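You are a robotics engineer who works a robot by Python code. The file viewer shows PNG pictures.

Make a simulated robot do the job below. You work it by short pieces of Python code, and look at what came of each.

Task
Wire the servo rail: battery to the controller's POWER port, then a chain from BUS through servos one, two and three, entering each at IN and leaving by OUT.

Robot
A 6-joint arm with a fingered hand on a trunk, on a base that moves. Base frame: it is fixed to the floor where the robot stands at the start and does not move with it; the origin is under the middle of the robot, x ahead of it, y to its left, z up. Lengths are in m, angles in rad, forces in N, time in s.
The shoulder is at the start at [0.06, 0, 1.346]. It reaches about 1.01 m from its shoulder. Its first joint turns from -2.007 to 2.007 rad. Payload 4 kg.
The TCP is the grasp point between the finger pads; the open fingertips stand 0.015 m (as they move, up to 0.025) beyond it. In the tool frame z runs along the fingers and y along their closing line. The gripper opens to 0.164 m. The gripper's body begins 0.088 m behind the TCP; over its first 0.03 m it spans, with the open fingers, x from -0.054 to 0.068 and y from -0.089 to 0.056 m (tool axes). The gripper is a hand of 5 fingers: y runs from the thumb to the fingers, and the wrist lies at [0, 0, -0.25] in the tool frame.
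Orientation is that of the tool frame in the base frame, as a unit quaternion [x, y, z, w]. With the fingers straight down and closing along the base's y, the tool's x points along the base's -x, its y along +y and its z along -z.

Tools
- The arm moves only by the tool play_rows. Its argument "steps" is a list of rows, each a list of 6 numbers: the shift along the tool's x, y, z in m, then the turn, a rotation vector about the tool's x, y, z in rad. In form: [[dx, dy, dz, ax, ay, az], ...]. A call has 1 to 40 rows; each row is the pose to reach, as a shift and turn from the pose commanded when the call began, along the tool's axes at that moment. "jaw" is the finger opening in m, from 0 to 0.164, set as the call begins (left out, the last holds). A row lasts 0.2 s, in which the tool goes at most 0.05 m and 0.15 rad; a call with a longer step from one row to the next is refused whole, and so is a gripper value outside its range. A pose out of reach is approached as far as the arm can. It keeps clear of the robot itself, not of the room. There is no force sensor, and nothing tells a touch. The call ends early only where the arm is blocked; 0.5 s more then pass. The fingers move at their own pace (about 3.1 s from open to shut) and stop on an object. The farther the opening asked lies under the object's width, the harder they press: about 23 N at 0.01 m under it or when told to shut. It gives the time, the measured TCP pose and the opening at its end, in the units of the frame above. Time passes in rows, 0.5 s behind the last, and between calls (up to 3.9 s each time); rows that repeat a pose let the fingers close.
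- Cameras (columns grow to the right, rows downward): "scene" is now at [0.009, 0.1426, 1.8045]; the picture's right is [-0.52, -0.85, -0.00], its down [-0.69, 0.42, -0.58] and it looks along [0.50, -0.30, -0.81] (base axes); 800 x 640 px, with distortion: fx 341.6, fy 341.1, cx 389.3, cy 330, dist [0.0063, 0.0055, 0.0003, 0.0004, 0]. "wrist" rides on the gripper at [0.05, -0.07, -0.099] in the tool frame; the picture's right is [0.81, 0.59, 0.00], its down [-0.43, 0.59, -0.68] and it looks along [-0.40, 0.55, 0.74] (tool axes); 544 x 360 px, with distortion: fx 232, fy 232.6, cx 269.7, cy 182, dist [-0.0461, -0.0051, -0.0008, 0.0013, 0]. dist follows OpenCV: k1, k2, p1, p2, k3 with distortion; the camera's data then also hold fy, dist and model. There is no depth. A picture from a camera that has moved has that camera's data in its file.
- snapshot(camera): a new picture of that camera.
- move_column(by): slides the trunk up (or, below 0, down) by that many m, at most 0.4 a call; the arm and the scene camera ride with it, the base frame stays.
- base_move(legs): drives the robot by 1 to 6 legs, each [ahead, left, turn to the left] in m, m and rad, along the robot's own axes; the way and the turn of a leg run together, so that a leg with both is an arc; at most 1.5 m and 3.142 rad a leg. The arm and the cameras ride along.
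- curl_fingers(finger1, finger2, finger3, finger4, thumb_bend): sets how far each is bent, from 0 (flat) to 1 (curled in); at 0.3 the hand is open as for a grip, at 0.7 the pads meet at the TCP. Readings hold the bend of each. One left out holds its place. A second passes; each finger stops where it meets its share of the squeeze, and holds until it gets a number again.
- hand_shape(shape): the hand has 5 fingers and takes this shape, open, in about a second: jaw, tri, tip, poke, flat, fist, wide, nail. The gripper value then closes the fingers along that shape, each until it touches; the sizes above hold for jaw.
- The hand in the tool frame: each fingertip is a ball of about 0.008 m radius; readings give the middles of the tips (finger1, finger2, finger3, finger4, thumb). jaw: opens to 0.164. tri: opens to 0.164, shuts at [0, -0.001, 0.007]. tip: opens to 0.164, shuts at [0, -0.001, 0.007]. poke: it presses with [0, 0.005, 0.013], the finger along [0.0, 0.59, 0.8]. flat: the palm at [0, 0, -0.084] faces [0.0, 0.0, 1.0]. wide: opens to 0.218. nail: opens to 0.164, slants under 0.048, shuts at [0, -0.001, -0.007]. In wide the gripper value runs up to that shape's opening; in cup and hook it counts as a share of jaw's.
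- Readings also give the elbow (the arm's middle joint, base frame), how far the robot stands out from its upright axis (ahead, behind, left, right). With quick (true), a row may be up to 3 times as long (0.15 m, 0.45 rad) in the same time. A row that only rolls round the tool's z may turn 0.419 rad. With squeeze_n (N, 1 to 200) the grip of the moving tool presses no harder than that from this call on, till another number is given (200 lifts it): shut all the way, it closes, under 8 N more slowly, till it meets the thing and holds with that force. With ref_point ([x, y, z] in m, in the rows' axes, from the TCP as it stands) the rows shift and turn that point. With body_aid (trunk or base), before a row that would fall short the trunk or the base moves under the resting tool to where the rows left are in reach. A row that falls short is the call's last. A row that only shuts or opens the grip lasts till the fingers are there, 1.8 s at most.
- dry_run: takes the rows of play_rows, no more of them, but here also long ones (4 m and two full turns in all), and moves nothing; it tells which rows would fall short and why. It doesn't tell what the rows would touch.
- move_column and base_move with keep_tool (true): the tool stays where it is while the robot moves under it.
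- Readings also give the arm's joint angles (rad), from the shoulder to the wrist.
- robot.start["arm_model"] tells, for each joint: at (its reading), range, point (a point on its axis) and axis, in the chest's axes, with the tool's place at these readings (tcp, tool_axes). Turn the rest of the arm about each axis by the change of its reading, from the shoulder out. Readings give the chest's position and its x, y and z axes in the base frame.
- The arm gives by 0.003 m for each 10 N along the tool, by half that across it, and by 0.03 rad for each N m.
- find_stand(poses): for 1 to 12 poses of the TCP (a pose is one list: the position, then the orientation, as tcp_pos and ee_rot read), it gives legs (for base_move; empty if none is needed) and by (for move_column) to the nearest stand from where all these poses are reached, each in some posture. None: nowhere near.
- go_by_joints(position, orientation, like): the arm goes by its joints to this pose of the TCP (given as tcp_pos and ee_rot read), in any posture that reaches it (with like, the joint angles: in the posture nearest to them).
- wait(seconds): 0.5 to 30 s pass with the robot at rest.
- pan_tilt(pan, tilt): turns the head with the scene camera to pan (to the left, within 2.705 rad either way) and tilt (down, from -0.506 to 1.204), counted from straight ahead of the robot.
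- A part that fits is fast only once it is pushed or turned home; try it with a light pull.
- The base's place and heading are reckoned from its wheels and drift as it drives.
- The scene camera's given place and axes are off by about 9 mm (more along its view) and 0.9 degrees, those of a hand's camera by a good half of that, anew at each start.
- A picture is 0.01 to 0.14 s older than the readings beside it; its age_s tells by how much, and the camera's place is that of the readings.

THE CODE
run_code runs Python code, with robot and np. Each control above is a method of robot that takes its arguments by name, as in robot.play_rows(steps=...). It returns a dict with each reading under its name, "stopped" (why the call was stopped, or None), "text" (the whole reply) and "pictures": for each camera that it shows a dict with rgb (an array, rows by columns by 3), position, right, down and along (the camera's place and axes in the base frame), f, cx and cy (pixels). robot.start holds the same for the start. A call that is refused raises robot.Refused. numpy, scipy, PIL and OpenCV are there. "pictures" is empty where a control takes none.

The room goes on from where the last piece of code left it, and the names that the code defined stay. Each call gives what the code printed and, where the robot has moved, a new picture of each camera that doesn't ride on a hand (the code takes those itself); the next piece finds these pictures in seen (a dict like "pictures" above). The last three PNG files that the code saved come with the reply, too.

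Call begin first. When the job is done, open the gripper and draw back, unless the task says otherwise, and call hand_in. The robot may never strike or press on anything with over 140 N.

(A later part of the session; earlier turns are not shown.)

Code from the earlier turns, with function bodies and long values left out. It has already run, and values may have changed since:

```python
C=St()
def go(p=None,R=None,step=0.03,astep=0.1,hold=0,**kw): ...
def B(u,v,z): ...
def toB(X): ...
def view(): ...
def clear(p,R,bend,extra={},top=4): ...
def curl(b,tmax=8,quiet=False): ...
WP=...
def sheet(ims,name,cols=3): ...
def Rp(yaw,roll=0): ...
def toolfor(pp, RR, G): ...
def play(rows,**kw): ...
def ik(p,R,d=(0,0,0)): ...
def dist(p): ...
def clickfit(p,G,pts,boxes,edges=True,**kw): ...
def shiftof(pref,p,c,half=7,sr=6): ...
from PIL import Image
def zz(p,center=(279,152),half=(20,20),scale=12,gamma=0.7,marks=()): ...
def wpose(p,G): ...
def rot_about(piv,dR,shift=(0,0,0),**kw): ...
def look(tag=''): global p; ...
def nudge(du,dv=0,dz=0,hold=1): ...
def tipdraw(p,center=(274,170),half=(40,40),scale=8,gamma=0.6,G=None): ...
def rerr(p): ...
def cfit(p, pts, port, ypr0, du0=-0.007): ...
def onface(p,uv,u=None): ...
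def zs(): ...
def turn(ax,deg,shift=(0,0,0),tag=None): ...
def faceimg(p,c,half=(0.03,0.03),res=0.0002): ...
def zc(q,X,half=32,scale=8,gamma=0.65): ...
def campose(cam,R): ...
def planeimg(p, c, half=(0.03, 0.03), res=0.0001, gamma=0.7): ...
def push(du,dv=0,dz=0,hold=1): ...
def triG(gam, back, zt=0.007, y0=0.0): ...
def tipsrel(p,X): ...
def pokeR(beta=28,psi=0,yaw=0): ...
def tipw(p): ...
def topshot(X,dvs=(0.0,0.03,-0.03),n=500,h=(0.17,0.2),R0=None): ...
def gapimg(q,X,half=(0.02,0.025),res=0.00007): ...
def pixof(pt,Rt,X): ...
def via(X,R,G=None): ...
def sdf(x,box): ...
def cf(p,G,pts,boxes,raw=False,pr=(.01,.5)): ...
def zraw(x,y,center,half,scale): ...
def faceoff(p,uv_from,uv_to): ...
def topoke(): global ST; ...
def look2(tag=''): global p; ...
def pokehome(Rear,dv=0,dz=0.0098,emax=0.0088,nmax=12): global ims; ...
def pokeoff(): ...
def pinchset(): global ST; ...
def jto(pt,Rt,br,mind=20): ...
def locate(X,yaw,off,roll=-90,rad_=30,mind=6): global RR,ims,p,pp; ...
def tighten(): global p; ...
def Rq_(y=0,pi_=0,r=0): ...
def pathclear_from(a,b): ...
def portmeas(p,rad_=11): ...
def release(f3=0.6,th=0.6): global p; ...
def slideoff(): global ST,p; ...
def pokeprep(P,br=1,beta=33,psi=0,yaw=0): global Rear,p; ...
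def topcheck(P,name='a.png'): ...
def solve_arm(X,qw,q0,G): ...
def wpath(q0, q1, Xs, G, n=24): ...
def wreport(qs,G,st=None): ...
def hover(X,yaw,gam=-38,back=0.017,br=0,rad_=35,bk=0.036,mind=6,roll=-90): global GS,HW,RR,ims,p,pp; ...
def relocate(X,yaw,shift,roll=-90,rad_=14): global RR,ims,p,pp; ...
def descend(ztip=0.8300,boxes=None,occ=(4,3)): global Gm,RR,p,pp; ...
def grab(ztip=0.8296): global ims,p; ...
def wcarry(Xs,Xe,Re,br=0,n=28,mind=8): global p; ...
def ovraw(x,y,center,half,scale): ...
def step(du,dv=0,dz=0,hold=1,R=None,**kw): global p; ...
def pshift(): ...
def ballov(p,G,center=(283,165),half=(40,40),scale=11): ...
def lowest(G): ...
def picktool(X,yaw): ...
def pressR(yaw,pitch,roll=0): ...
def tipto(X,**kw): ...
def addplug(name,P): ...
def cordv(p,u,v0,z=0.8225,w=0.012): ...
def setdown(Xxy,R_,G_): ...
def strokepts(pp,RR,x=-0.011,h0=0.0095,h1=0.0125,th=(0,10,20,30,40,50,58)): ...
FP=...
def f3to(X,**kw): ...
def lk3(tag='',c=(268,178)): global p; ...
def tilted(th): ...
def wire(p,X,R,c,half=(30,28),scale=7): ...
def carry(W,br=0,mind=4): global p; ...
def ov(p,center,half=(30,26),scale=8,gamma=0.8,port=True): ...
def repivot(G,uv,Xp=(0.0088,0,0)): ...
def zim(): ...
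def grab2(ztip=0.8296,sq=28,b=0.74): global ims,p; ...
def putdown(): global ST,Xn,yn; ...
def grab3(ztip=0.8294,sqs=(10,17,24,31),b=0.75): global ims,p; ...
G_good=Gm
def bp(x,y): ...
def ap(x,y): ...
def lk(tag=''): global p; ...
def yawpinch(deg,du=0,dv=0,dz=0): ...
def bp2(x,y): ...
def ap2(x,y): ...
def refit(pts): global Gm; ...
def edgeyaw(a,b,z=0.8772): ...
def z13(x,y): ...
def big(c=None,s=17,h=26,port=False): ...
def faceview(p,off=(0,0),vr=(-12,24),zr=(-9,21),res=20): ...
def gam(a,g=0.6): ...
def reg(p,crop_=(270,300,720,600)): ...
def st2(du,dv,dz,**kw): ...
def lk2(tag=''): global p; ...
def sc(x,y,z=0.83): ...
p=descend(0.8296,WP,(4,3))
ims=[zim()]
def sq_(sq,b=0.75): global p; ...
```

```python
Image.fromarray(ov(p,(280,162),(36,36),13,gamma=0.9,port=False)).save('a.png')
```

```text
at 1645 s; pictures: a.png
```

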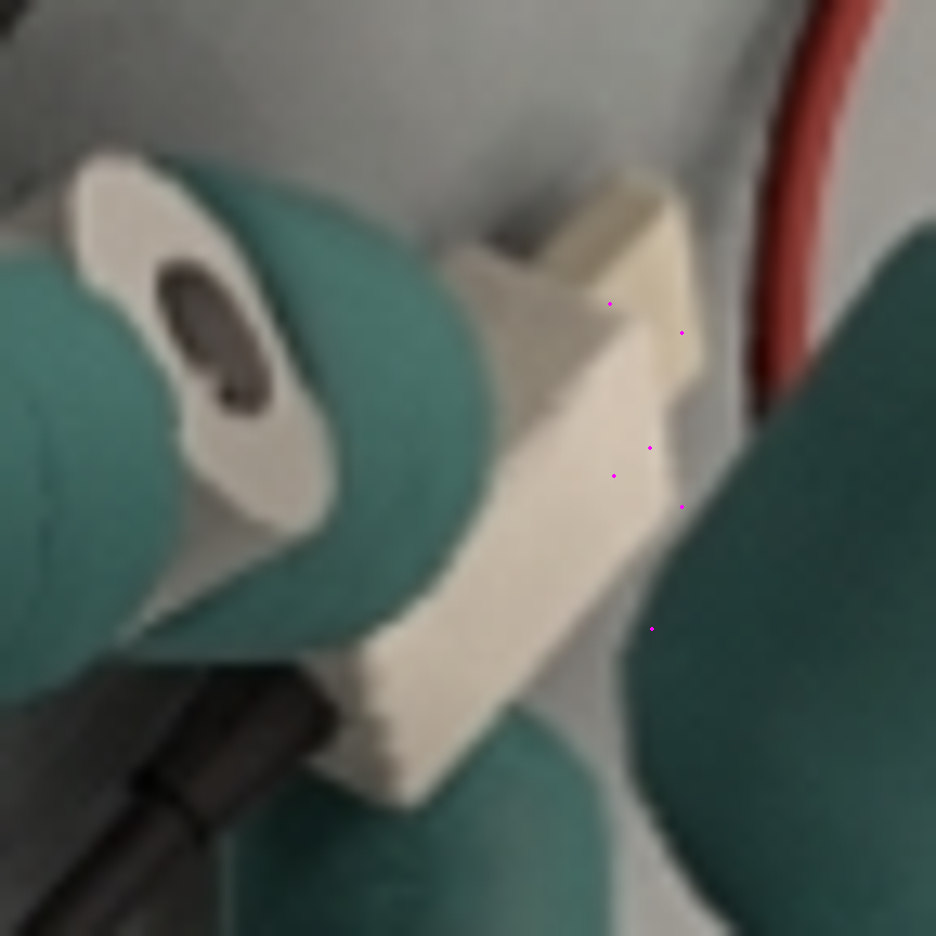

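```python
cl=[(678,515),(645,318),(460,245),(705,362),(678,195),(622,172),(410,810),(165,805)]
Gt=cf(p,G_good,list(zip(FP+[(-0.0238,0.0061,0.0065)],[z13(*c) for c in cl+[(362,655)]])),WP,raw=True)
print(toB((p['pt']+p['pm'])/2+C.R.apply(Gt[0])))
ballov(p,Gt).save('a.png')
```

```text
res [ 0.1 -1.3  0.6  0.7 -1.2  0.2  0.1  0.   0.4  0.1 -1.  -0.1 -0.3  0.4  0.7 -0.4 -0.2 -0.1] sdf [np.float64(7.9), np.float64(7.8)] sd [0.2 0.3 0.4] [0.9 0.7 1.1]
  tip [11.1  7.6 30.8] ypr [82.9  0.4 -1.2] [[-20.1, -14.0, 2.2], [-21.1, 13.9, 2.7]]
[0.6718 0.0205 0.8272]
at 1645 s; pictures: a.png
```

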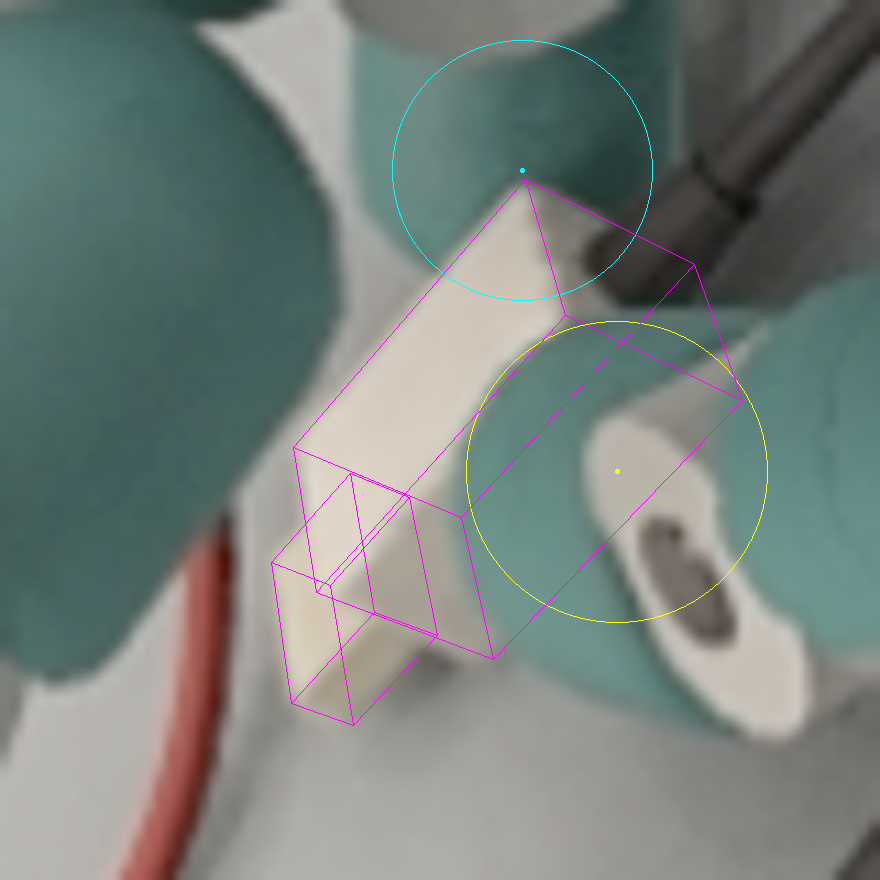

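```python
ims=[]
curl([None,None,0.61,None,None],quiet=True)
f=Rp(83,0).apply([1,0,0]); l=Rp(83,0).apply([0,1,0])
go(C.p+l*0.002,step=0.003); go(C.p+f*0.004,step=0.003); go(C.p-l*0.0015,step=0.003,hold=1); p=view(); ims.append(zim())
sq_(10); sq_(17); sheet(ims,'b.png',3)
Image.fromarray(ov(p,(280,162),(36,36),13,gamma=0.9,port=False)).save('a.png')
```

```text
10 [0.75, 0.75, 0.62, 1.0, 0.7] [[-11.2, 18.3, 8.7], [0.5, -7.6, 4.1]] 28.8
17 [0.75, 0.75, 0.64, 1.0, 0.7] [[-8.2, 15.9, 9.1], [-0.3, -6.4, 4.4]] 24.1
at 1655 s; pictures: scene, b.png, a.png
```

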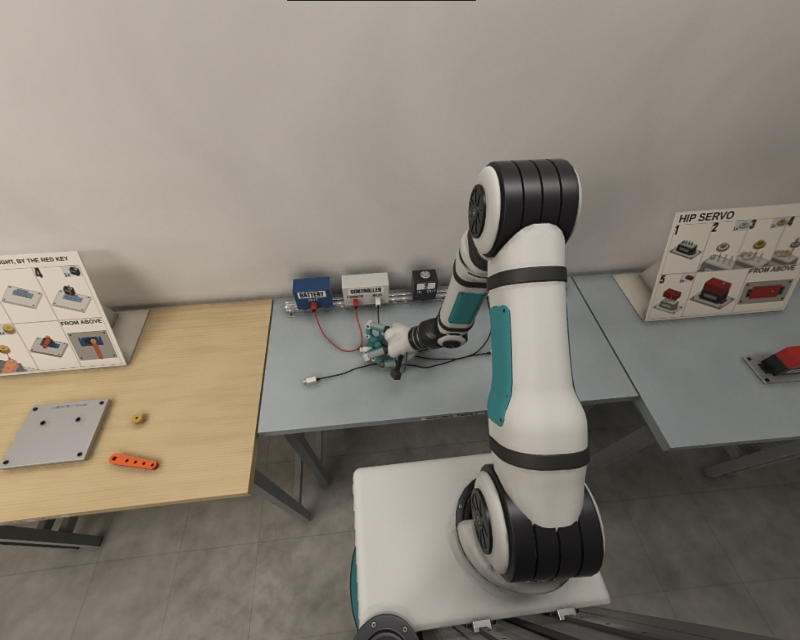

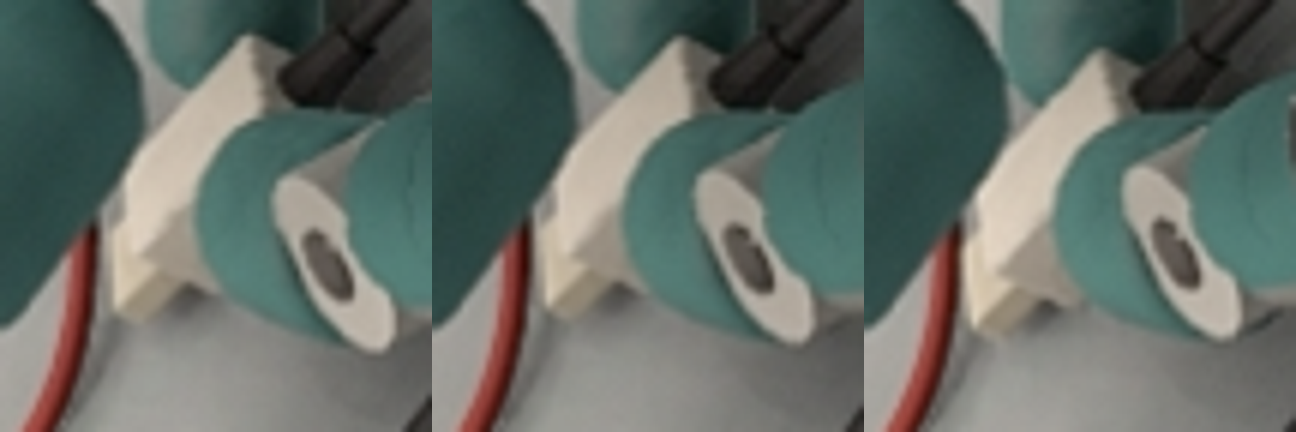

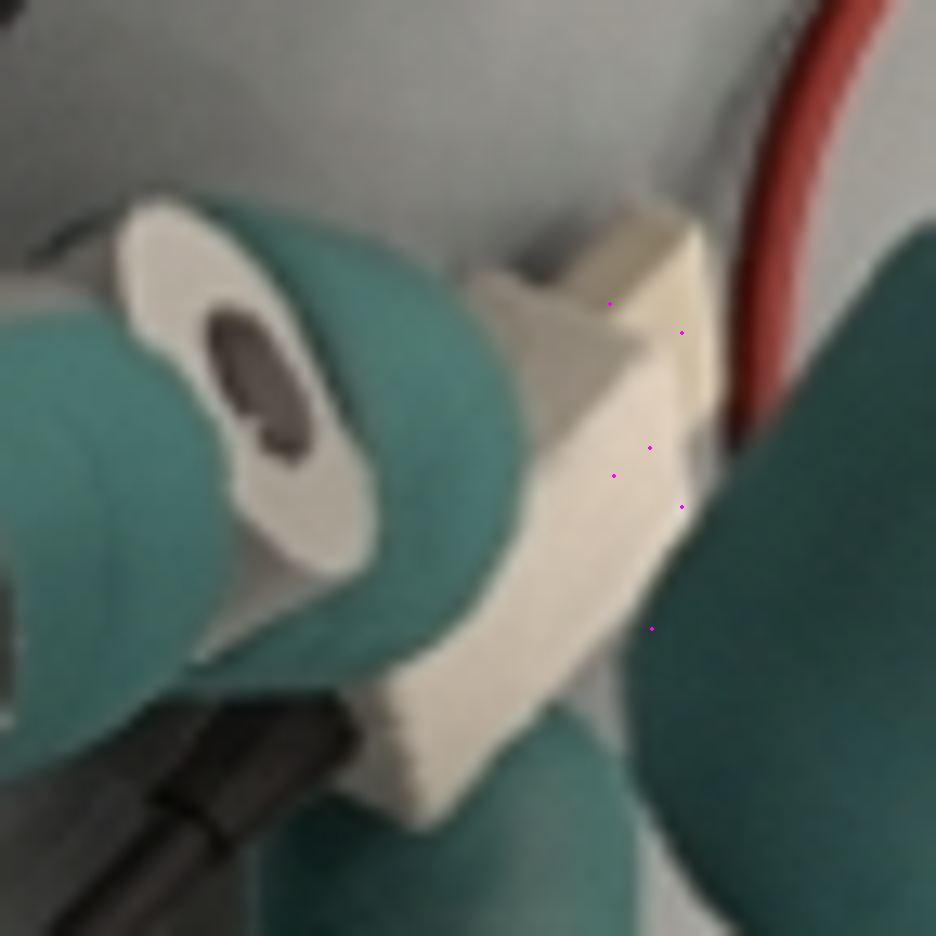

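```python
ims=[]
play([(C.p,C.R)],squeeze_n=12); curl([None,None,0.54,None,0.68])
go(C.p+l*0.003,step=0.003,hold=1); p=view(); ims.append(zim()); go(C.p+f*0.0045,step=0.003,hold=1); p=view(); ims.append(zim())
curl([None,None,0.6,None,None],quiet=True); go(C.p-l*0.002,step=0.003,hold=1); p=view(); ims.append(zim())
sq_(10); sheet(ims,'b.png',2)
Image.fromarray(ov(p,(280,162),(36,36),13,gamma=0.9,port=False)).save('a.png')
```

```text
t 1659.6 bend [0.75, 0.75, 0.55, 1.0, 0.69] tips [[0.0267, -0.0092, -0.0316], [0.0158, 0.0214, -0.032], [-0.0208, 0.0302, 0.009], [0.0199, 0.0061, -0.0471], [-0.0002, -0.0073, 0.0044]]
10 [0.75, 0.75, 0.63, 1.0, 0.68] [[-12.1, 16.0, 9.0], [0.7, -6.1, 0.8]] 26.8
at 1667 s; pictures: scene, b.png, a.png
```

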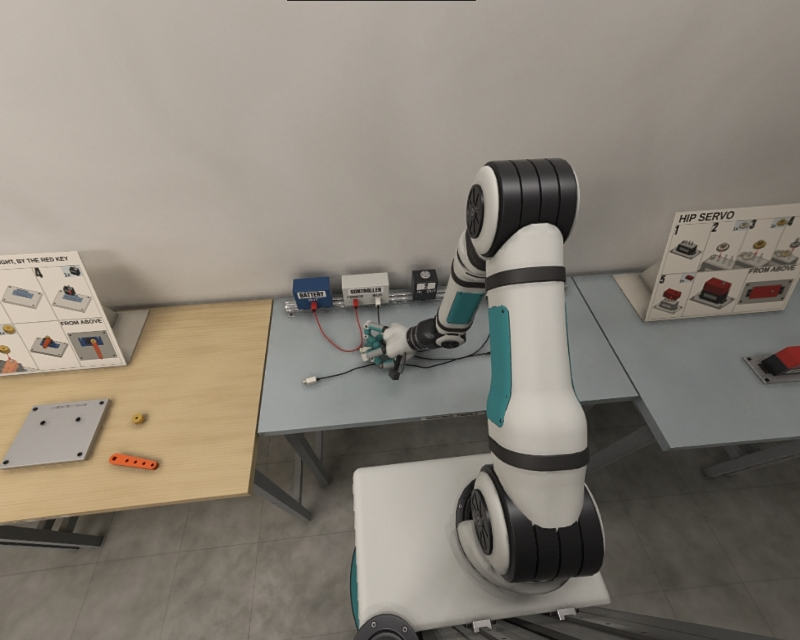

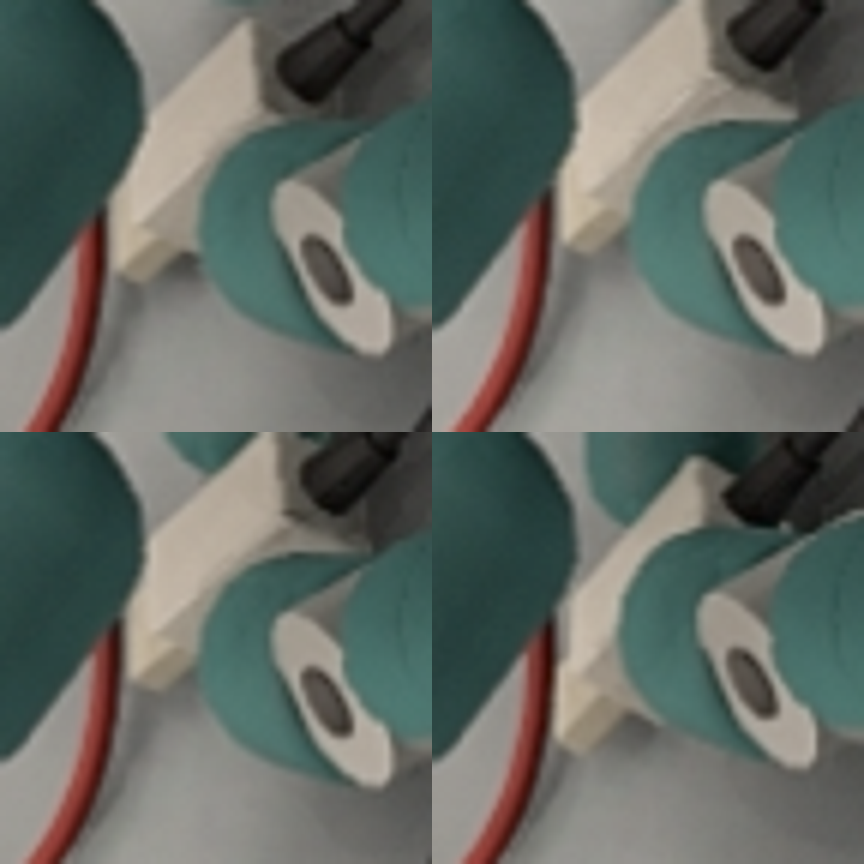

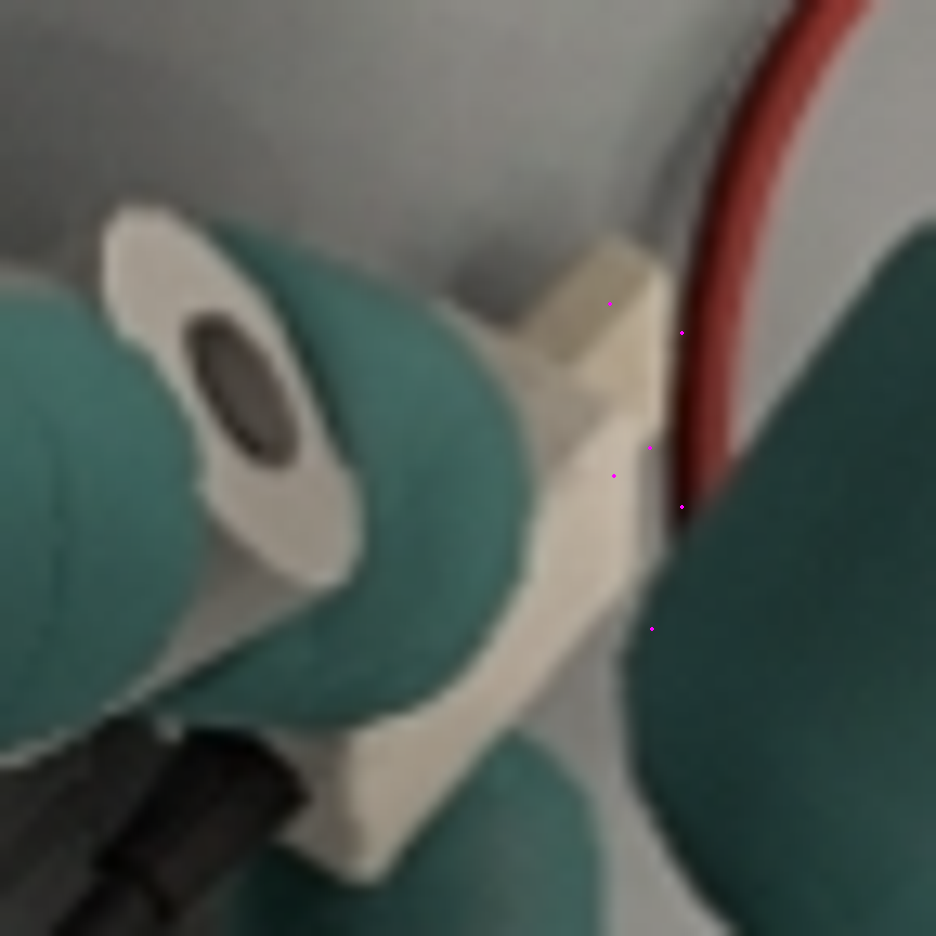

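```python
FP9=FP+[(-0.0238,0.0061,0.0065)]
cl=[(640,575),(632,405),(440,297),(665,435),(668,270),(610,235),(372,885),(135,885),(345,738)]
Gt=cf(p,Gt,list(zip(FP9,[z13(*c) for c in cl])),WP,raw=True)
print(toB((p['pt']+p['pm'])/2+C.R.apply(Gt[0])))
ballov(p,Gt).save('a.png')
```

```text
res [ 0.1 -0.4  0.7  0.4 -1.   0.7  0.3 -0.5  0.1  0.1 -1.2  0.1 -0.5  0.2  0.5 -1.4 -0.  -0. ] sdf [np.float64(7.3), np.float64(7.1)] sd [0.2 0.3 0.4] [0.9 0.7 1.1]
  tip [ 8.7  8.3 27.6] ypr [81.3  0.9  5.7] [[-16.5, -13.4, 2.5], [-19.2, 13.2, 4.1]]
[0.6705 0.0253 0.8273]
at 1667 s; pictures: a.png
```

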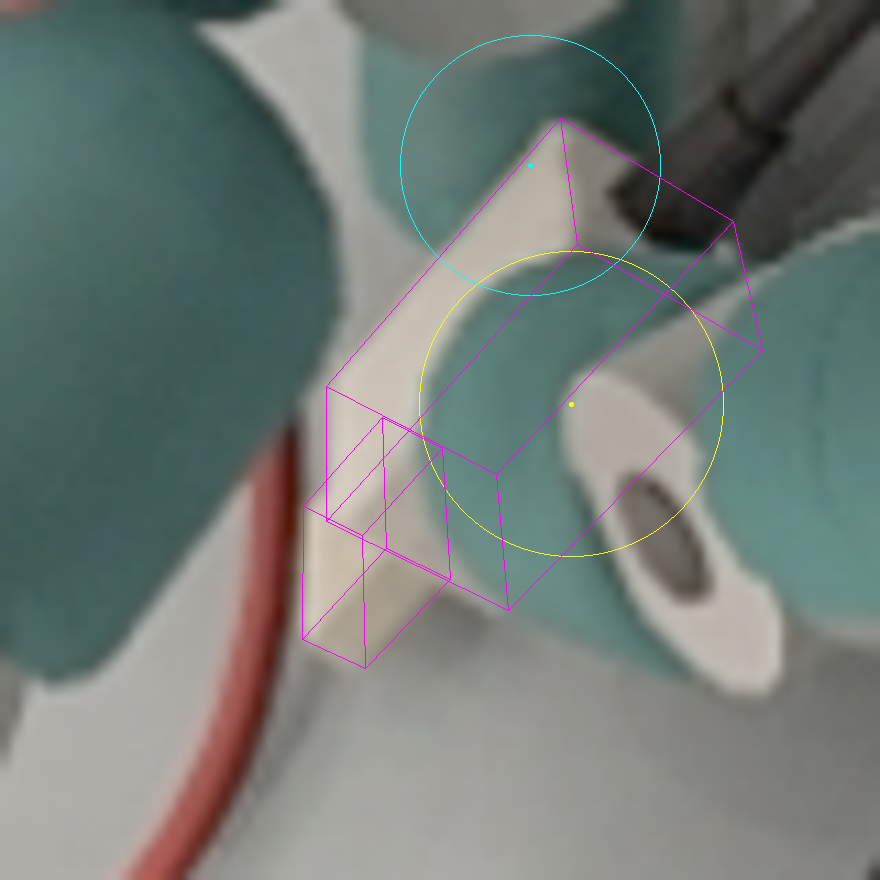

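```python
ims=[zim()]
sq_(17); sq_(23); sheet(ims,'b.png',3)
Image.fromarray(ov(p,(280,162),(36,36),13,gamma=0.9,port=False)).save('a.png')
```

```text
17 [0.75, 0.75, 0.63, 1.0, 0.75] [[-9.6, 16.7, 8.9], [-0.4, -4.9, 1.9]] 24.5
23 [0.75, 0.75, 0.64, 1.0, 0.7] [[-9.8, 16.4, 8.9], [-0.1, -7.0, 4.4]] 25.7
at 1672 s; pictures: scene, b.png, a.png
```

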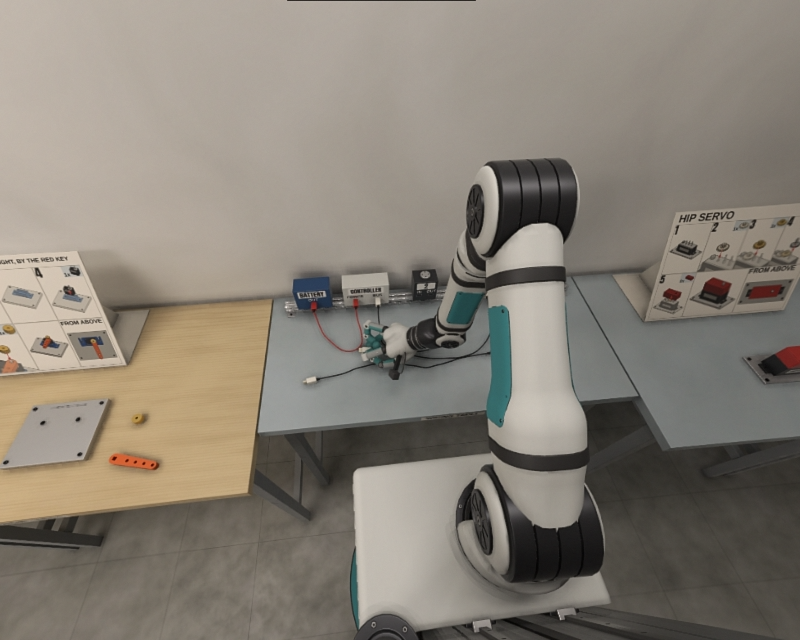

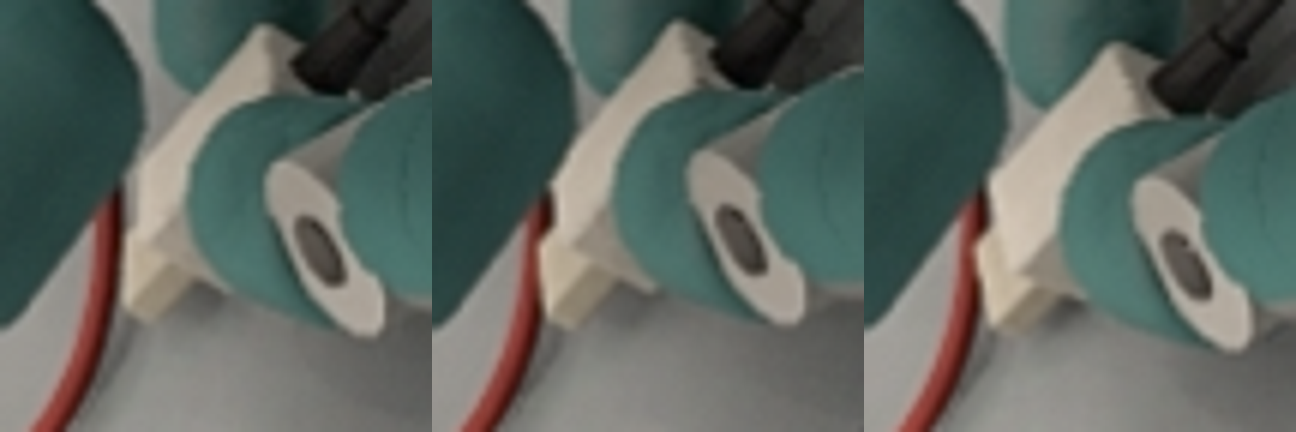

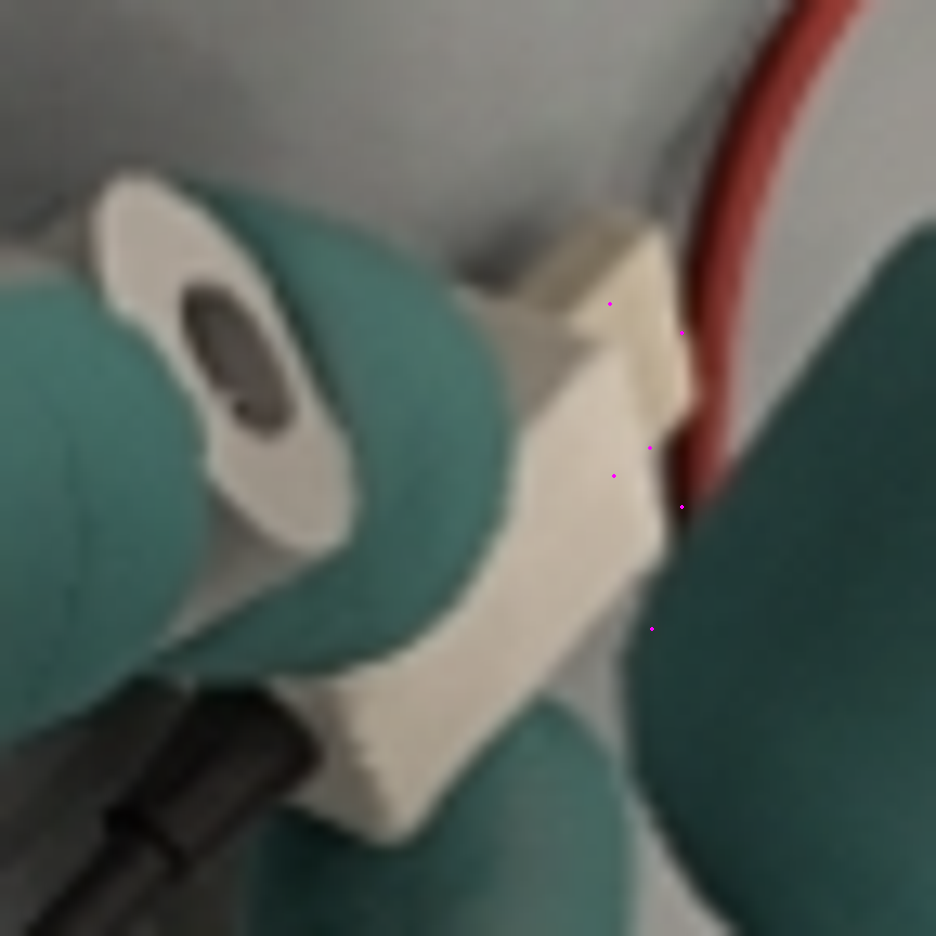

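```python
ims=[zim()]
sq_(29)
go(C.p+[0,0,0.008],step=0.004,hold=3); C.r=robot.wait(seconds=1.5); p=view(); print('lifted',C.r['bend'],(p['tips'][[2,4]]*1e3).round(1).tolist(),dist(p)); ims.append(zim())
sheet(ims,'b.png',3)
Image.fromarray(ov(p,(280,162),(36,36),13,gamma=0.9,port=False)).save('a.png')
```

```text
29 [0.75, 0.75, 0.67, 1.0, 0.69] [[-6.8, 11.6, 7.4], [0.2, -12.2, 4.7]] 25.0
lifted [0.75, 0.75, 0.63, 1.0, 0.76] [[-8.0, 19.2, 9.4], [0.5, -1.9, 1.1]] 24.214664978066494
at 1677 s; pictures: scene, b.png, a.png
```

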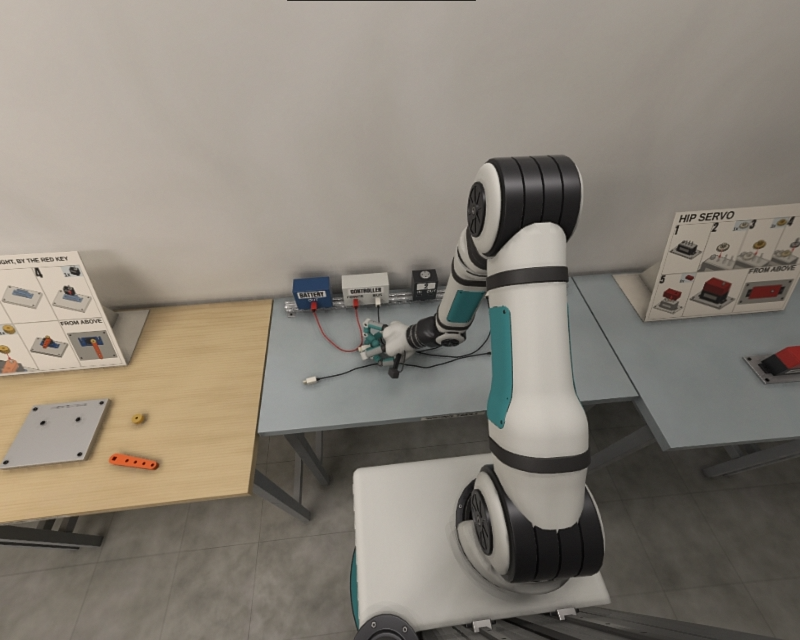

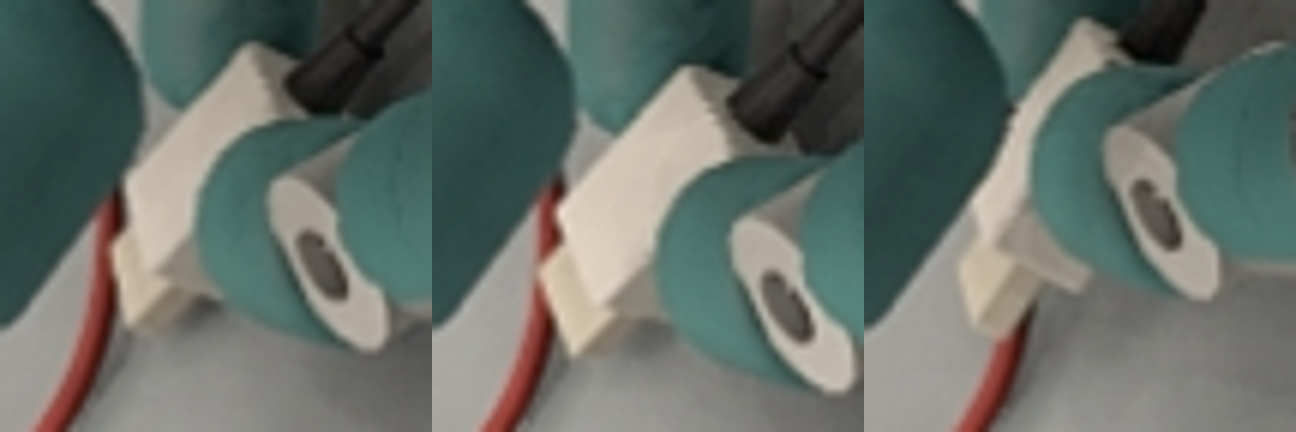

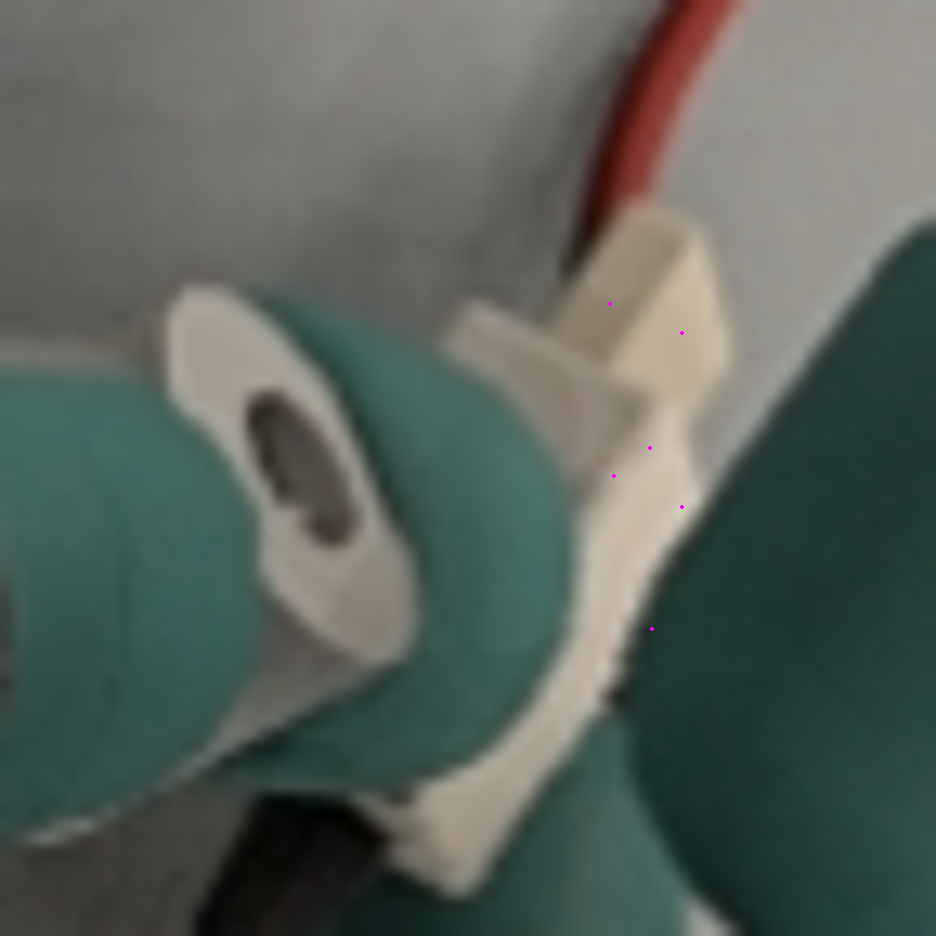

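```python
ims=[]
for k in range(6):
    C.r=robot.wait(seconds=0.7); p=view(); print(C.r['time_s'],C.r['bend'],(p['tips'][[2,4]]*1e3).round(1).tolist(),round(dist(p),1)); ims.append(zim())
sheet(ims,'b.png',3)
```

```text
1677.9 [0.75, 0.75, 0.63, 1.0, 0.76] [[-8.0, 19.2, 9.4], [-0.3, -1.9, -0.2]] 24.4
1678.6 [0.75, 0.75, 0.63, 1.0, 0.76] [[-8.7, 18.5, 9.7], [-0.3, -1.9, -0.2]] 24.2
1679.3 [0.75, 0.75, 0.63, 1.0, 0.76] [[-8.7, 18.5, 9.7], [-0.3, -1.9, -0.2]] 24.2
1680.0 [0.75, 0.75, 0.63, 1.0, 0.77] [[-8.7, 18.5, 9.7], [0.1, -0.2, 0.3]] 22.7
1680.7 [0.75, 0.75, 0.63, 1.0, 0.77] [[-8.7, 18.5, 9.7], [0.1, -0.2, 0.3]] 22.7
1681.4 [0.75, 0.75, 0.63, 1.0, 0.77] [[-8.7, 18.5, 9.7], [0.1, -0.2, 0.3]] 22.7
at 1681 s; pictures: scene, b.png
```

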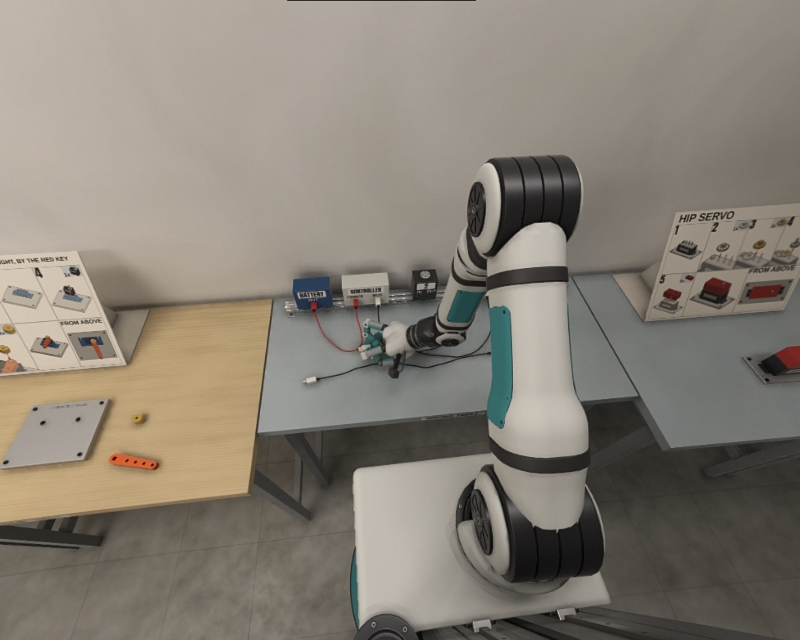

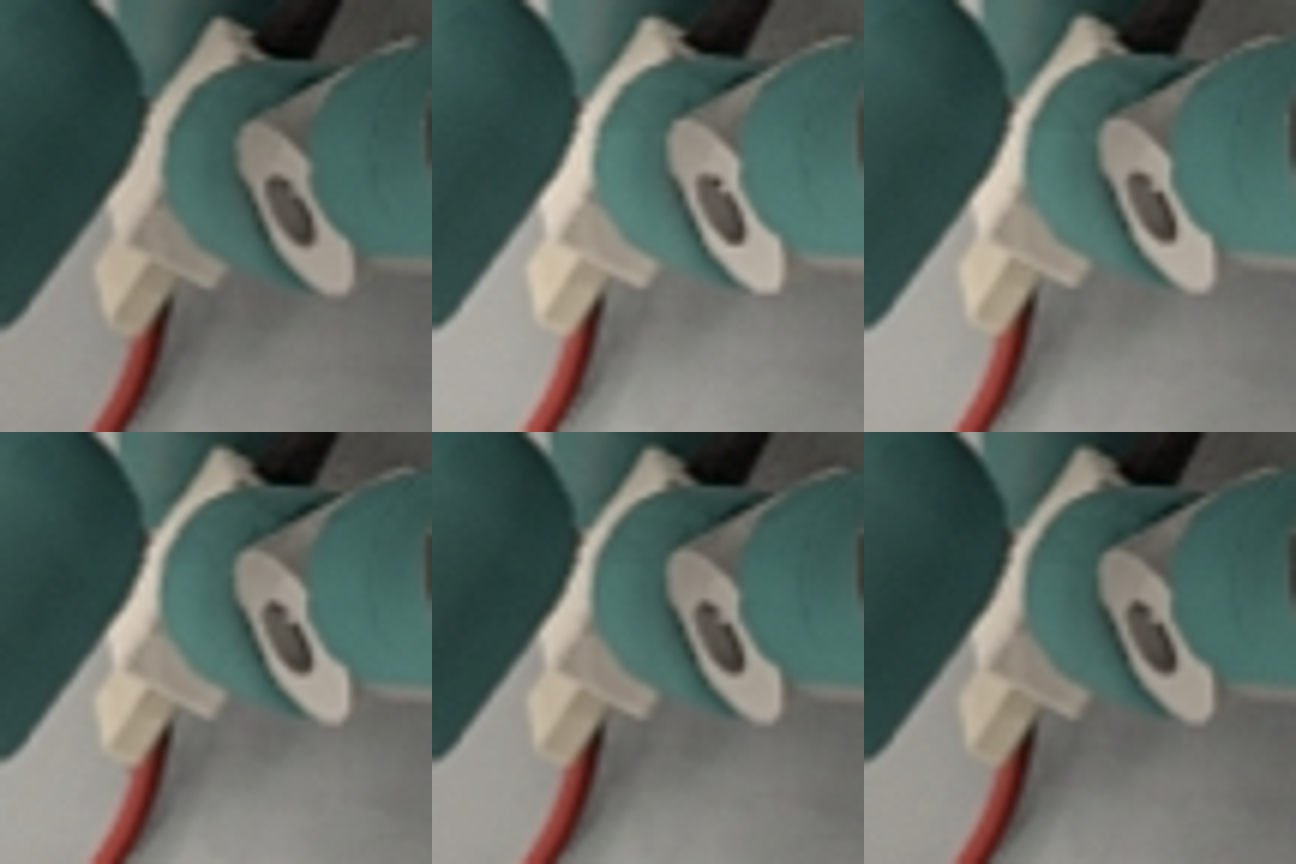

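```python
Image.fromarray(ov(p,(283,168),(36,36),13,gamma=0.9,port=False)).save('a.png')
```

```text
at 1681 s; pictures: a.png
```

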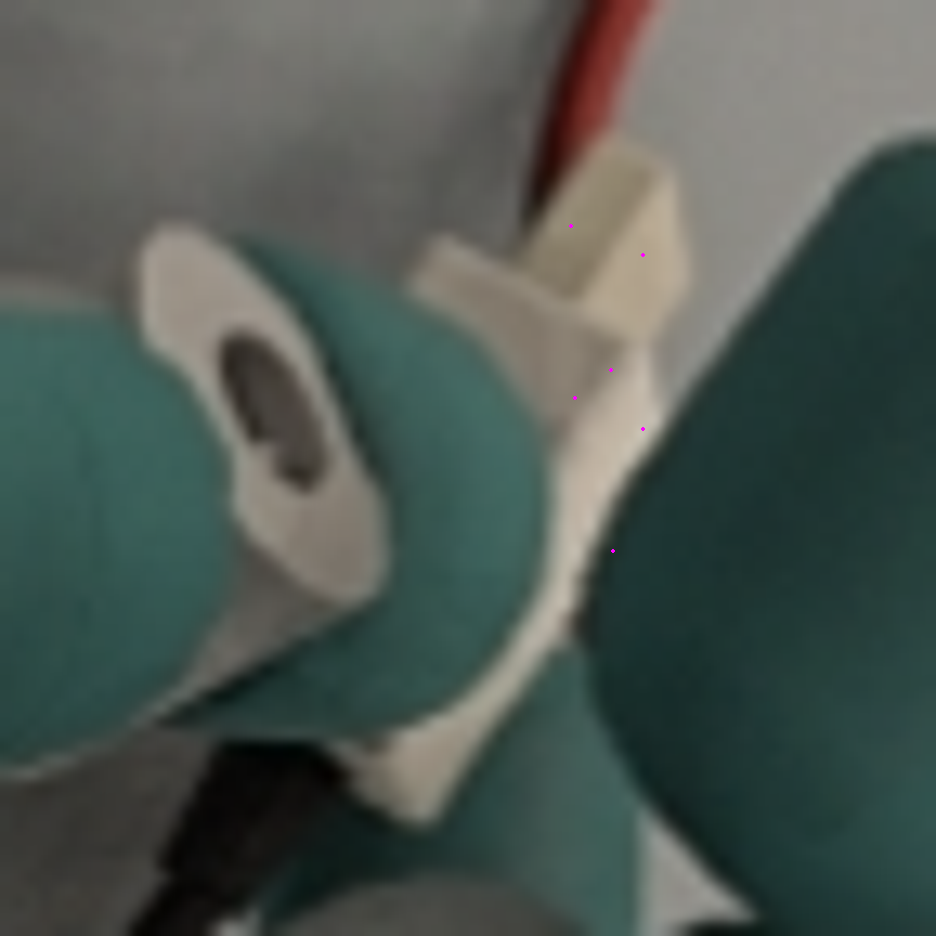

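```python
def zc(c,x,y,h=36,s_=13): return np.array([c[0]-h+x/s_-.5,c[1]-h+y/s_-.5])
cl=[(662,430),(635,345),(442,235),(697,275),(668,165),(612,135),(432,830),(195,885),(385,740)]
Gt=cf(p,Gt,list(zip(FP9,[zc((283,168),*c) for c in cl])),WP,raw=True)
print(toB((p['pt']+p['pm'])/2+C.R.apply(Gt[0])))
ballov(p,Gt).save('a.png')
for G in (Gt,):
    print([np.round(q,2) for q in ik(*toolfor(B(0.8135,-0.151,0.8705),Rq_(0,0,0),G))])
    print(clear(*toolfor(B(0.8135-0.004,-0.151,0.8705),Rq_(0,0,0),G),['H','H',0.63,1.0,0.76],top=6))
```

```text
res [ 1.1  1.5  1.3 -0.2 -1.2 -0.3 -0.2  0.2  0.4 -0.  -1.5 -0.6 -0.4  0.2  0.8 -1.4 -0.2  1. ] sdf [np.float64(5.1), np.float64(5.4)] sd [0.3 0.4 0.5] [1.4 1.1 1.3]
  tip [13.2  5.8 25.6] ypr [97.9  0.2  8.8] [[-18.5, -11.2, 2.9], [-17.5, 11.5, 3.3]]
[0.6695 0.0276 0.8378]
[array([-0.3 ,  0.78,  0.  ,  2.05, -2.05,  0.78, -2.65]), array([-0.3 ,  0.78,  0.  ,  2.05,  1.09, -0.78,  0.49])]
[(7.2, 'finger1.0', 'ctl'), (15.2, 'finger2.1', 's2'), (17.0, 'thumb_bend.2', 's2'), (22.2, 'finger3.2', 's2'), (23.0, 'finger1.2', 's2'), (31.8, 'finger4.2', 's2')]
at 1681 s; pictures: a.png
```

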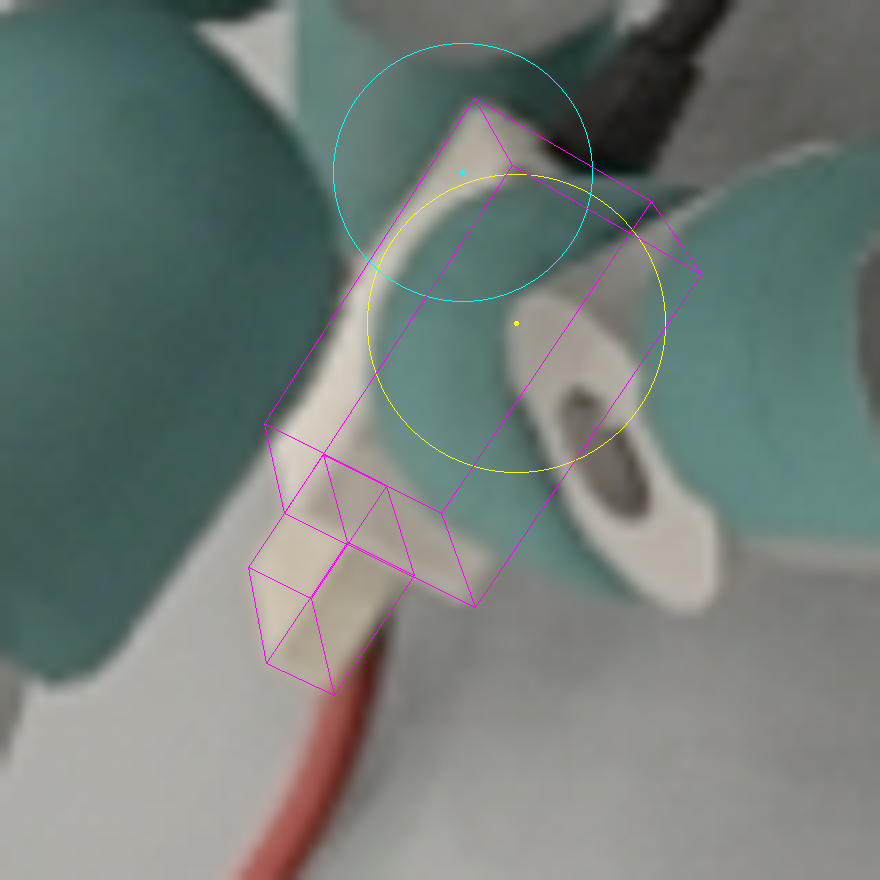

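```python
Gm=Gt; ST=['H','H',0.63,1.0,0.76]; ims=[]
carry([(B(0.655,0.02,0.845),Rq_(98,0,8)),(B(0.61,0.0,0.848),Rq_(100,0,8)),(B(0.565,-0.03,0.85),Rq_(100,0,8))],br=1)
sheet(ims,'a.png',3)
s=robot.snapshot(camera='scene')['pictures']['scene']
Image.fromarray(s['rgb'][270:410,280:560]).resize((1400,700),Image.LANCZOS).save('b.png')
Image.fromarray(p['rgb']).resize((1088,720),Image.LANCZOS).save('w.png')
```

```text
start [ 0.03  0.78  0.    2.16 -1.45 -0.84  1.26] end [ 0.24  0.68  0.    2.43 -1.54 -0.89  1.02] margins [1.71 0.99 0.13 1.32 0.52 1.74] min|q6| 0.84
[(8.8, 'finger3.2', 'bench'), (16.5, 'finger3.2', 'bench'), (19.5, 'finger3.2', 'bench')]
carry [[-0.0087, 0.0185, 0.0097], [0.0001, -0.0002, 0.0003]]
carry [[-0.0087, 0.0185, 0.0097], [0.0001, -0.0002, 0.0003]]
carry [[-0.0087, 0.0185, 0.0097], [0.0001, -0.0002, 0.0003]]
at 1685 s; pictures: scene, a.png, b.png, w.png
```

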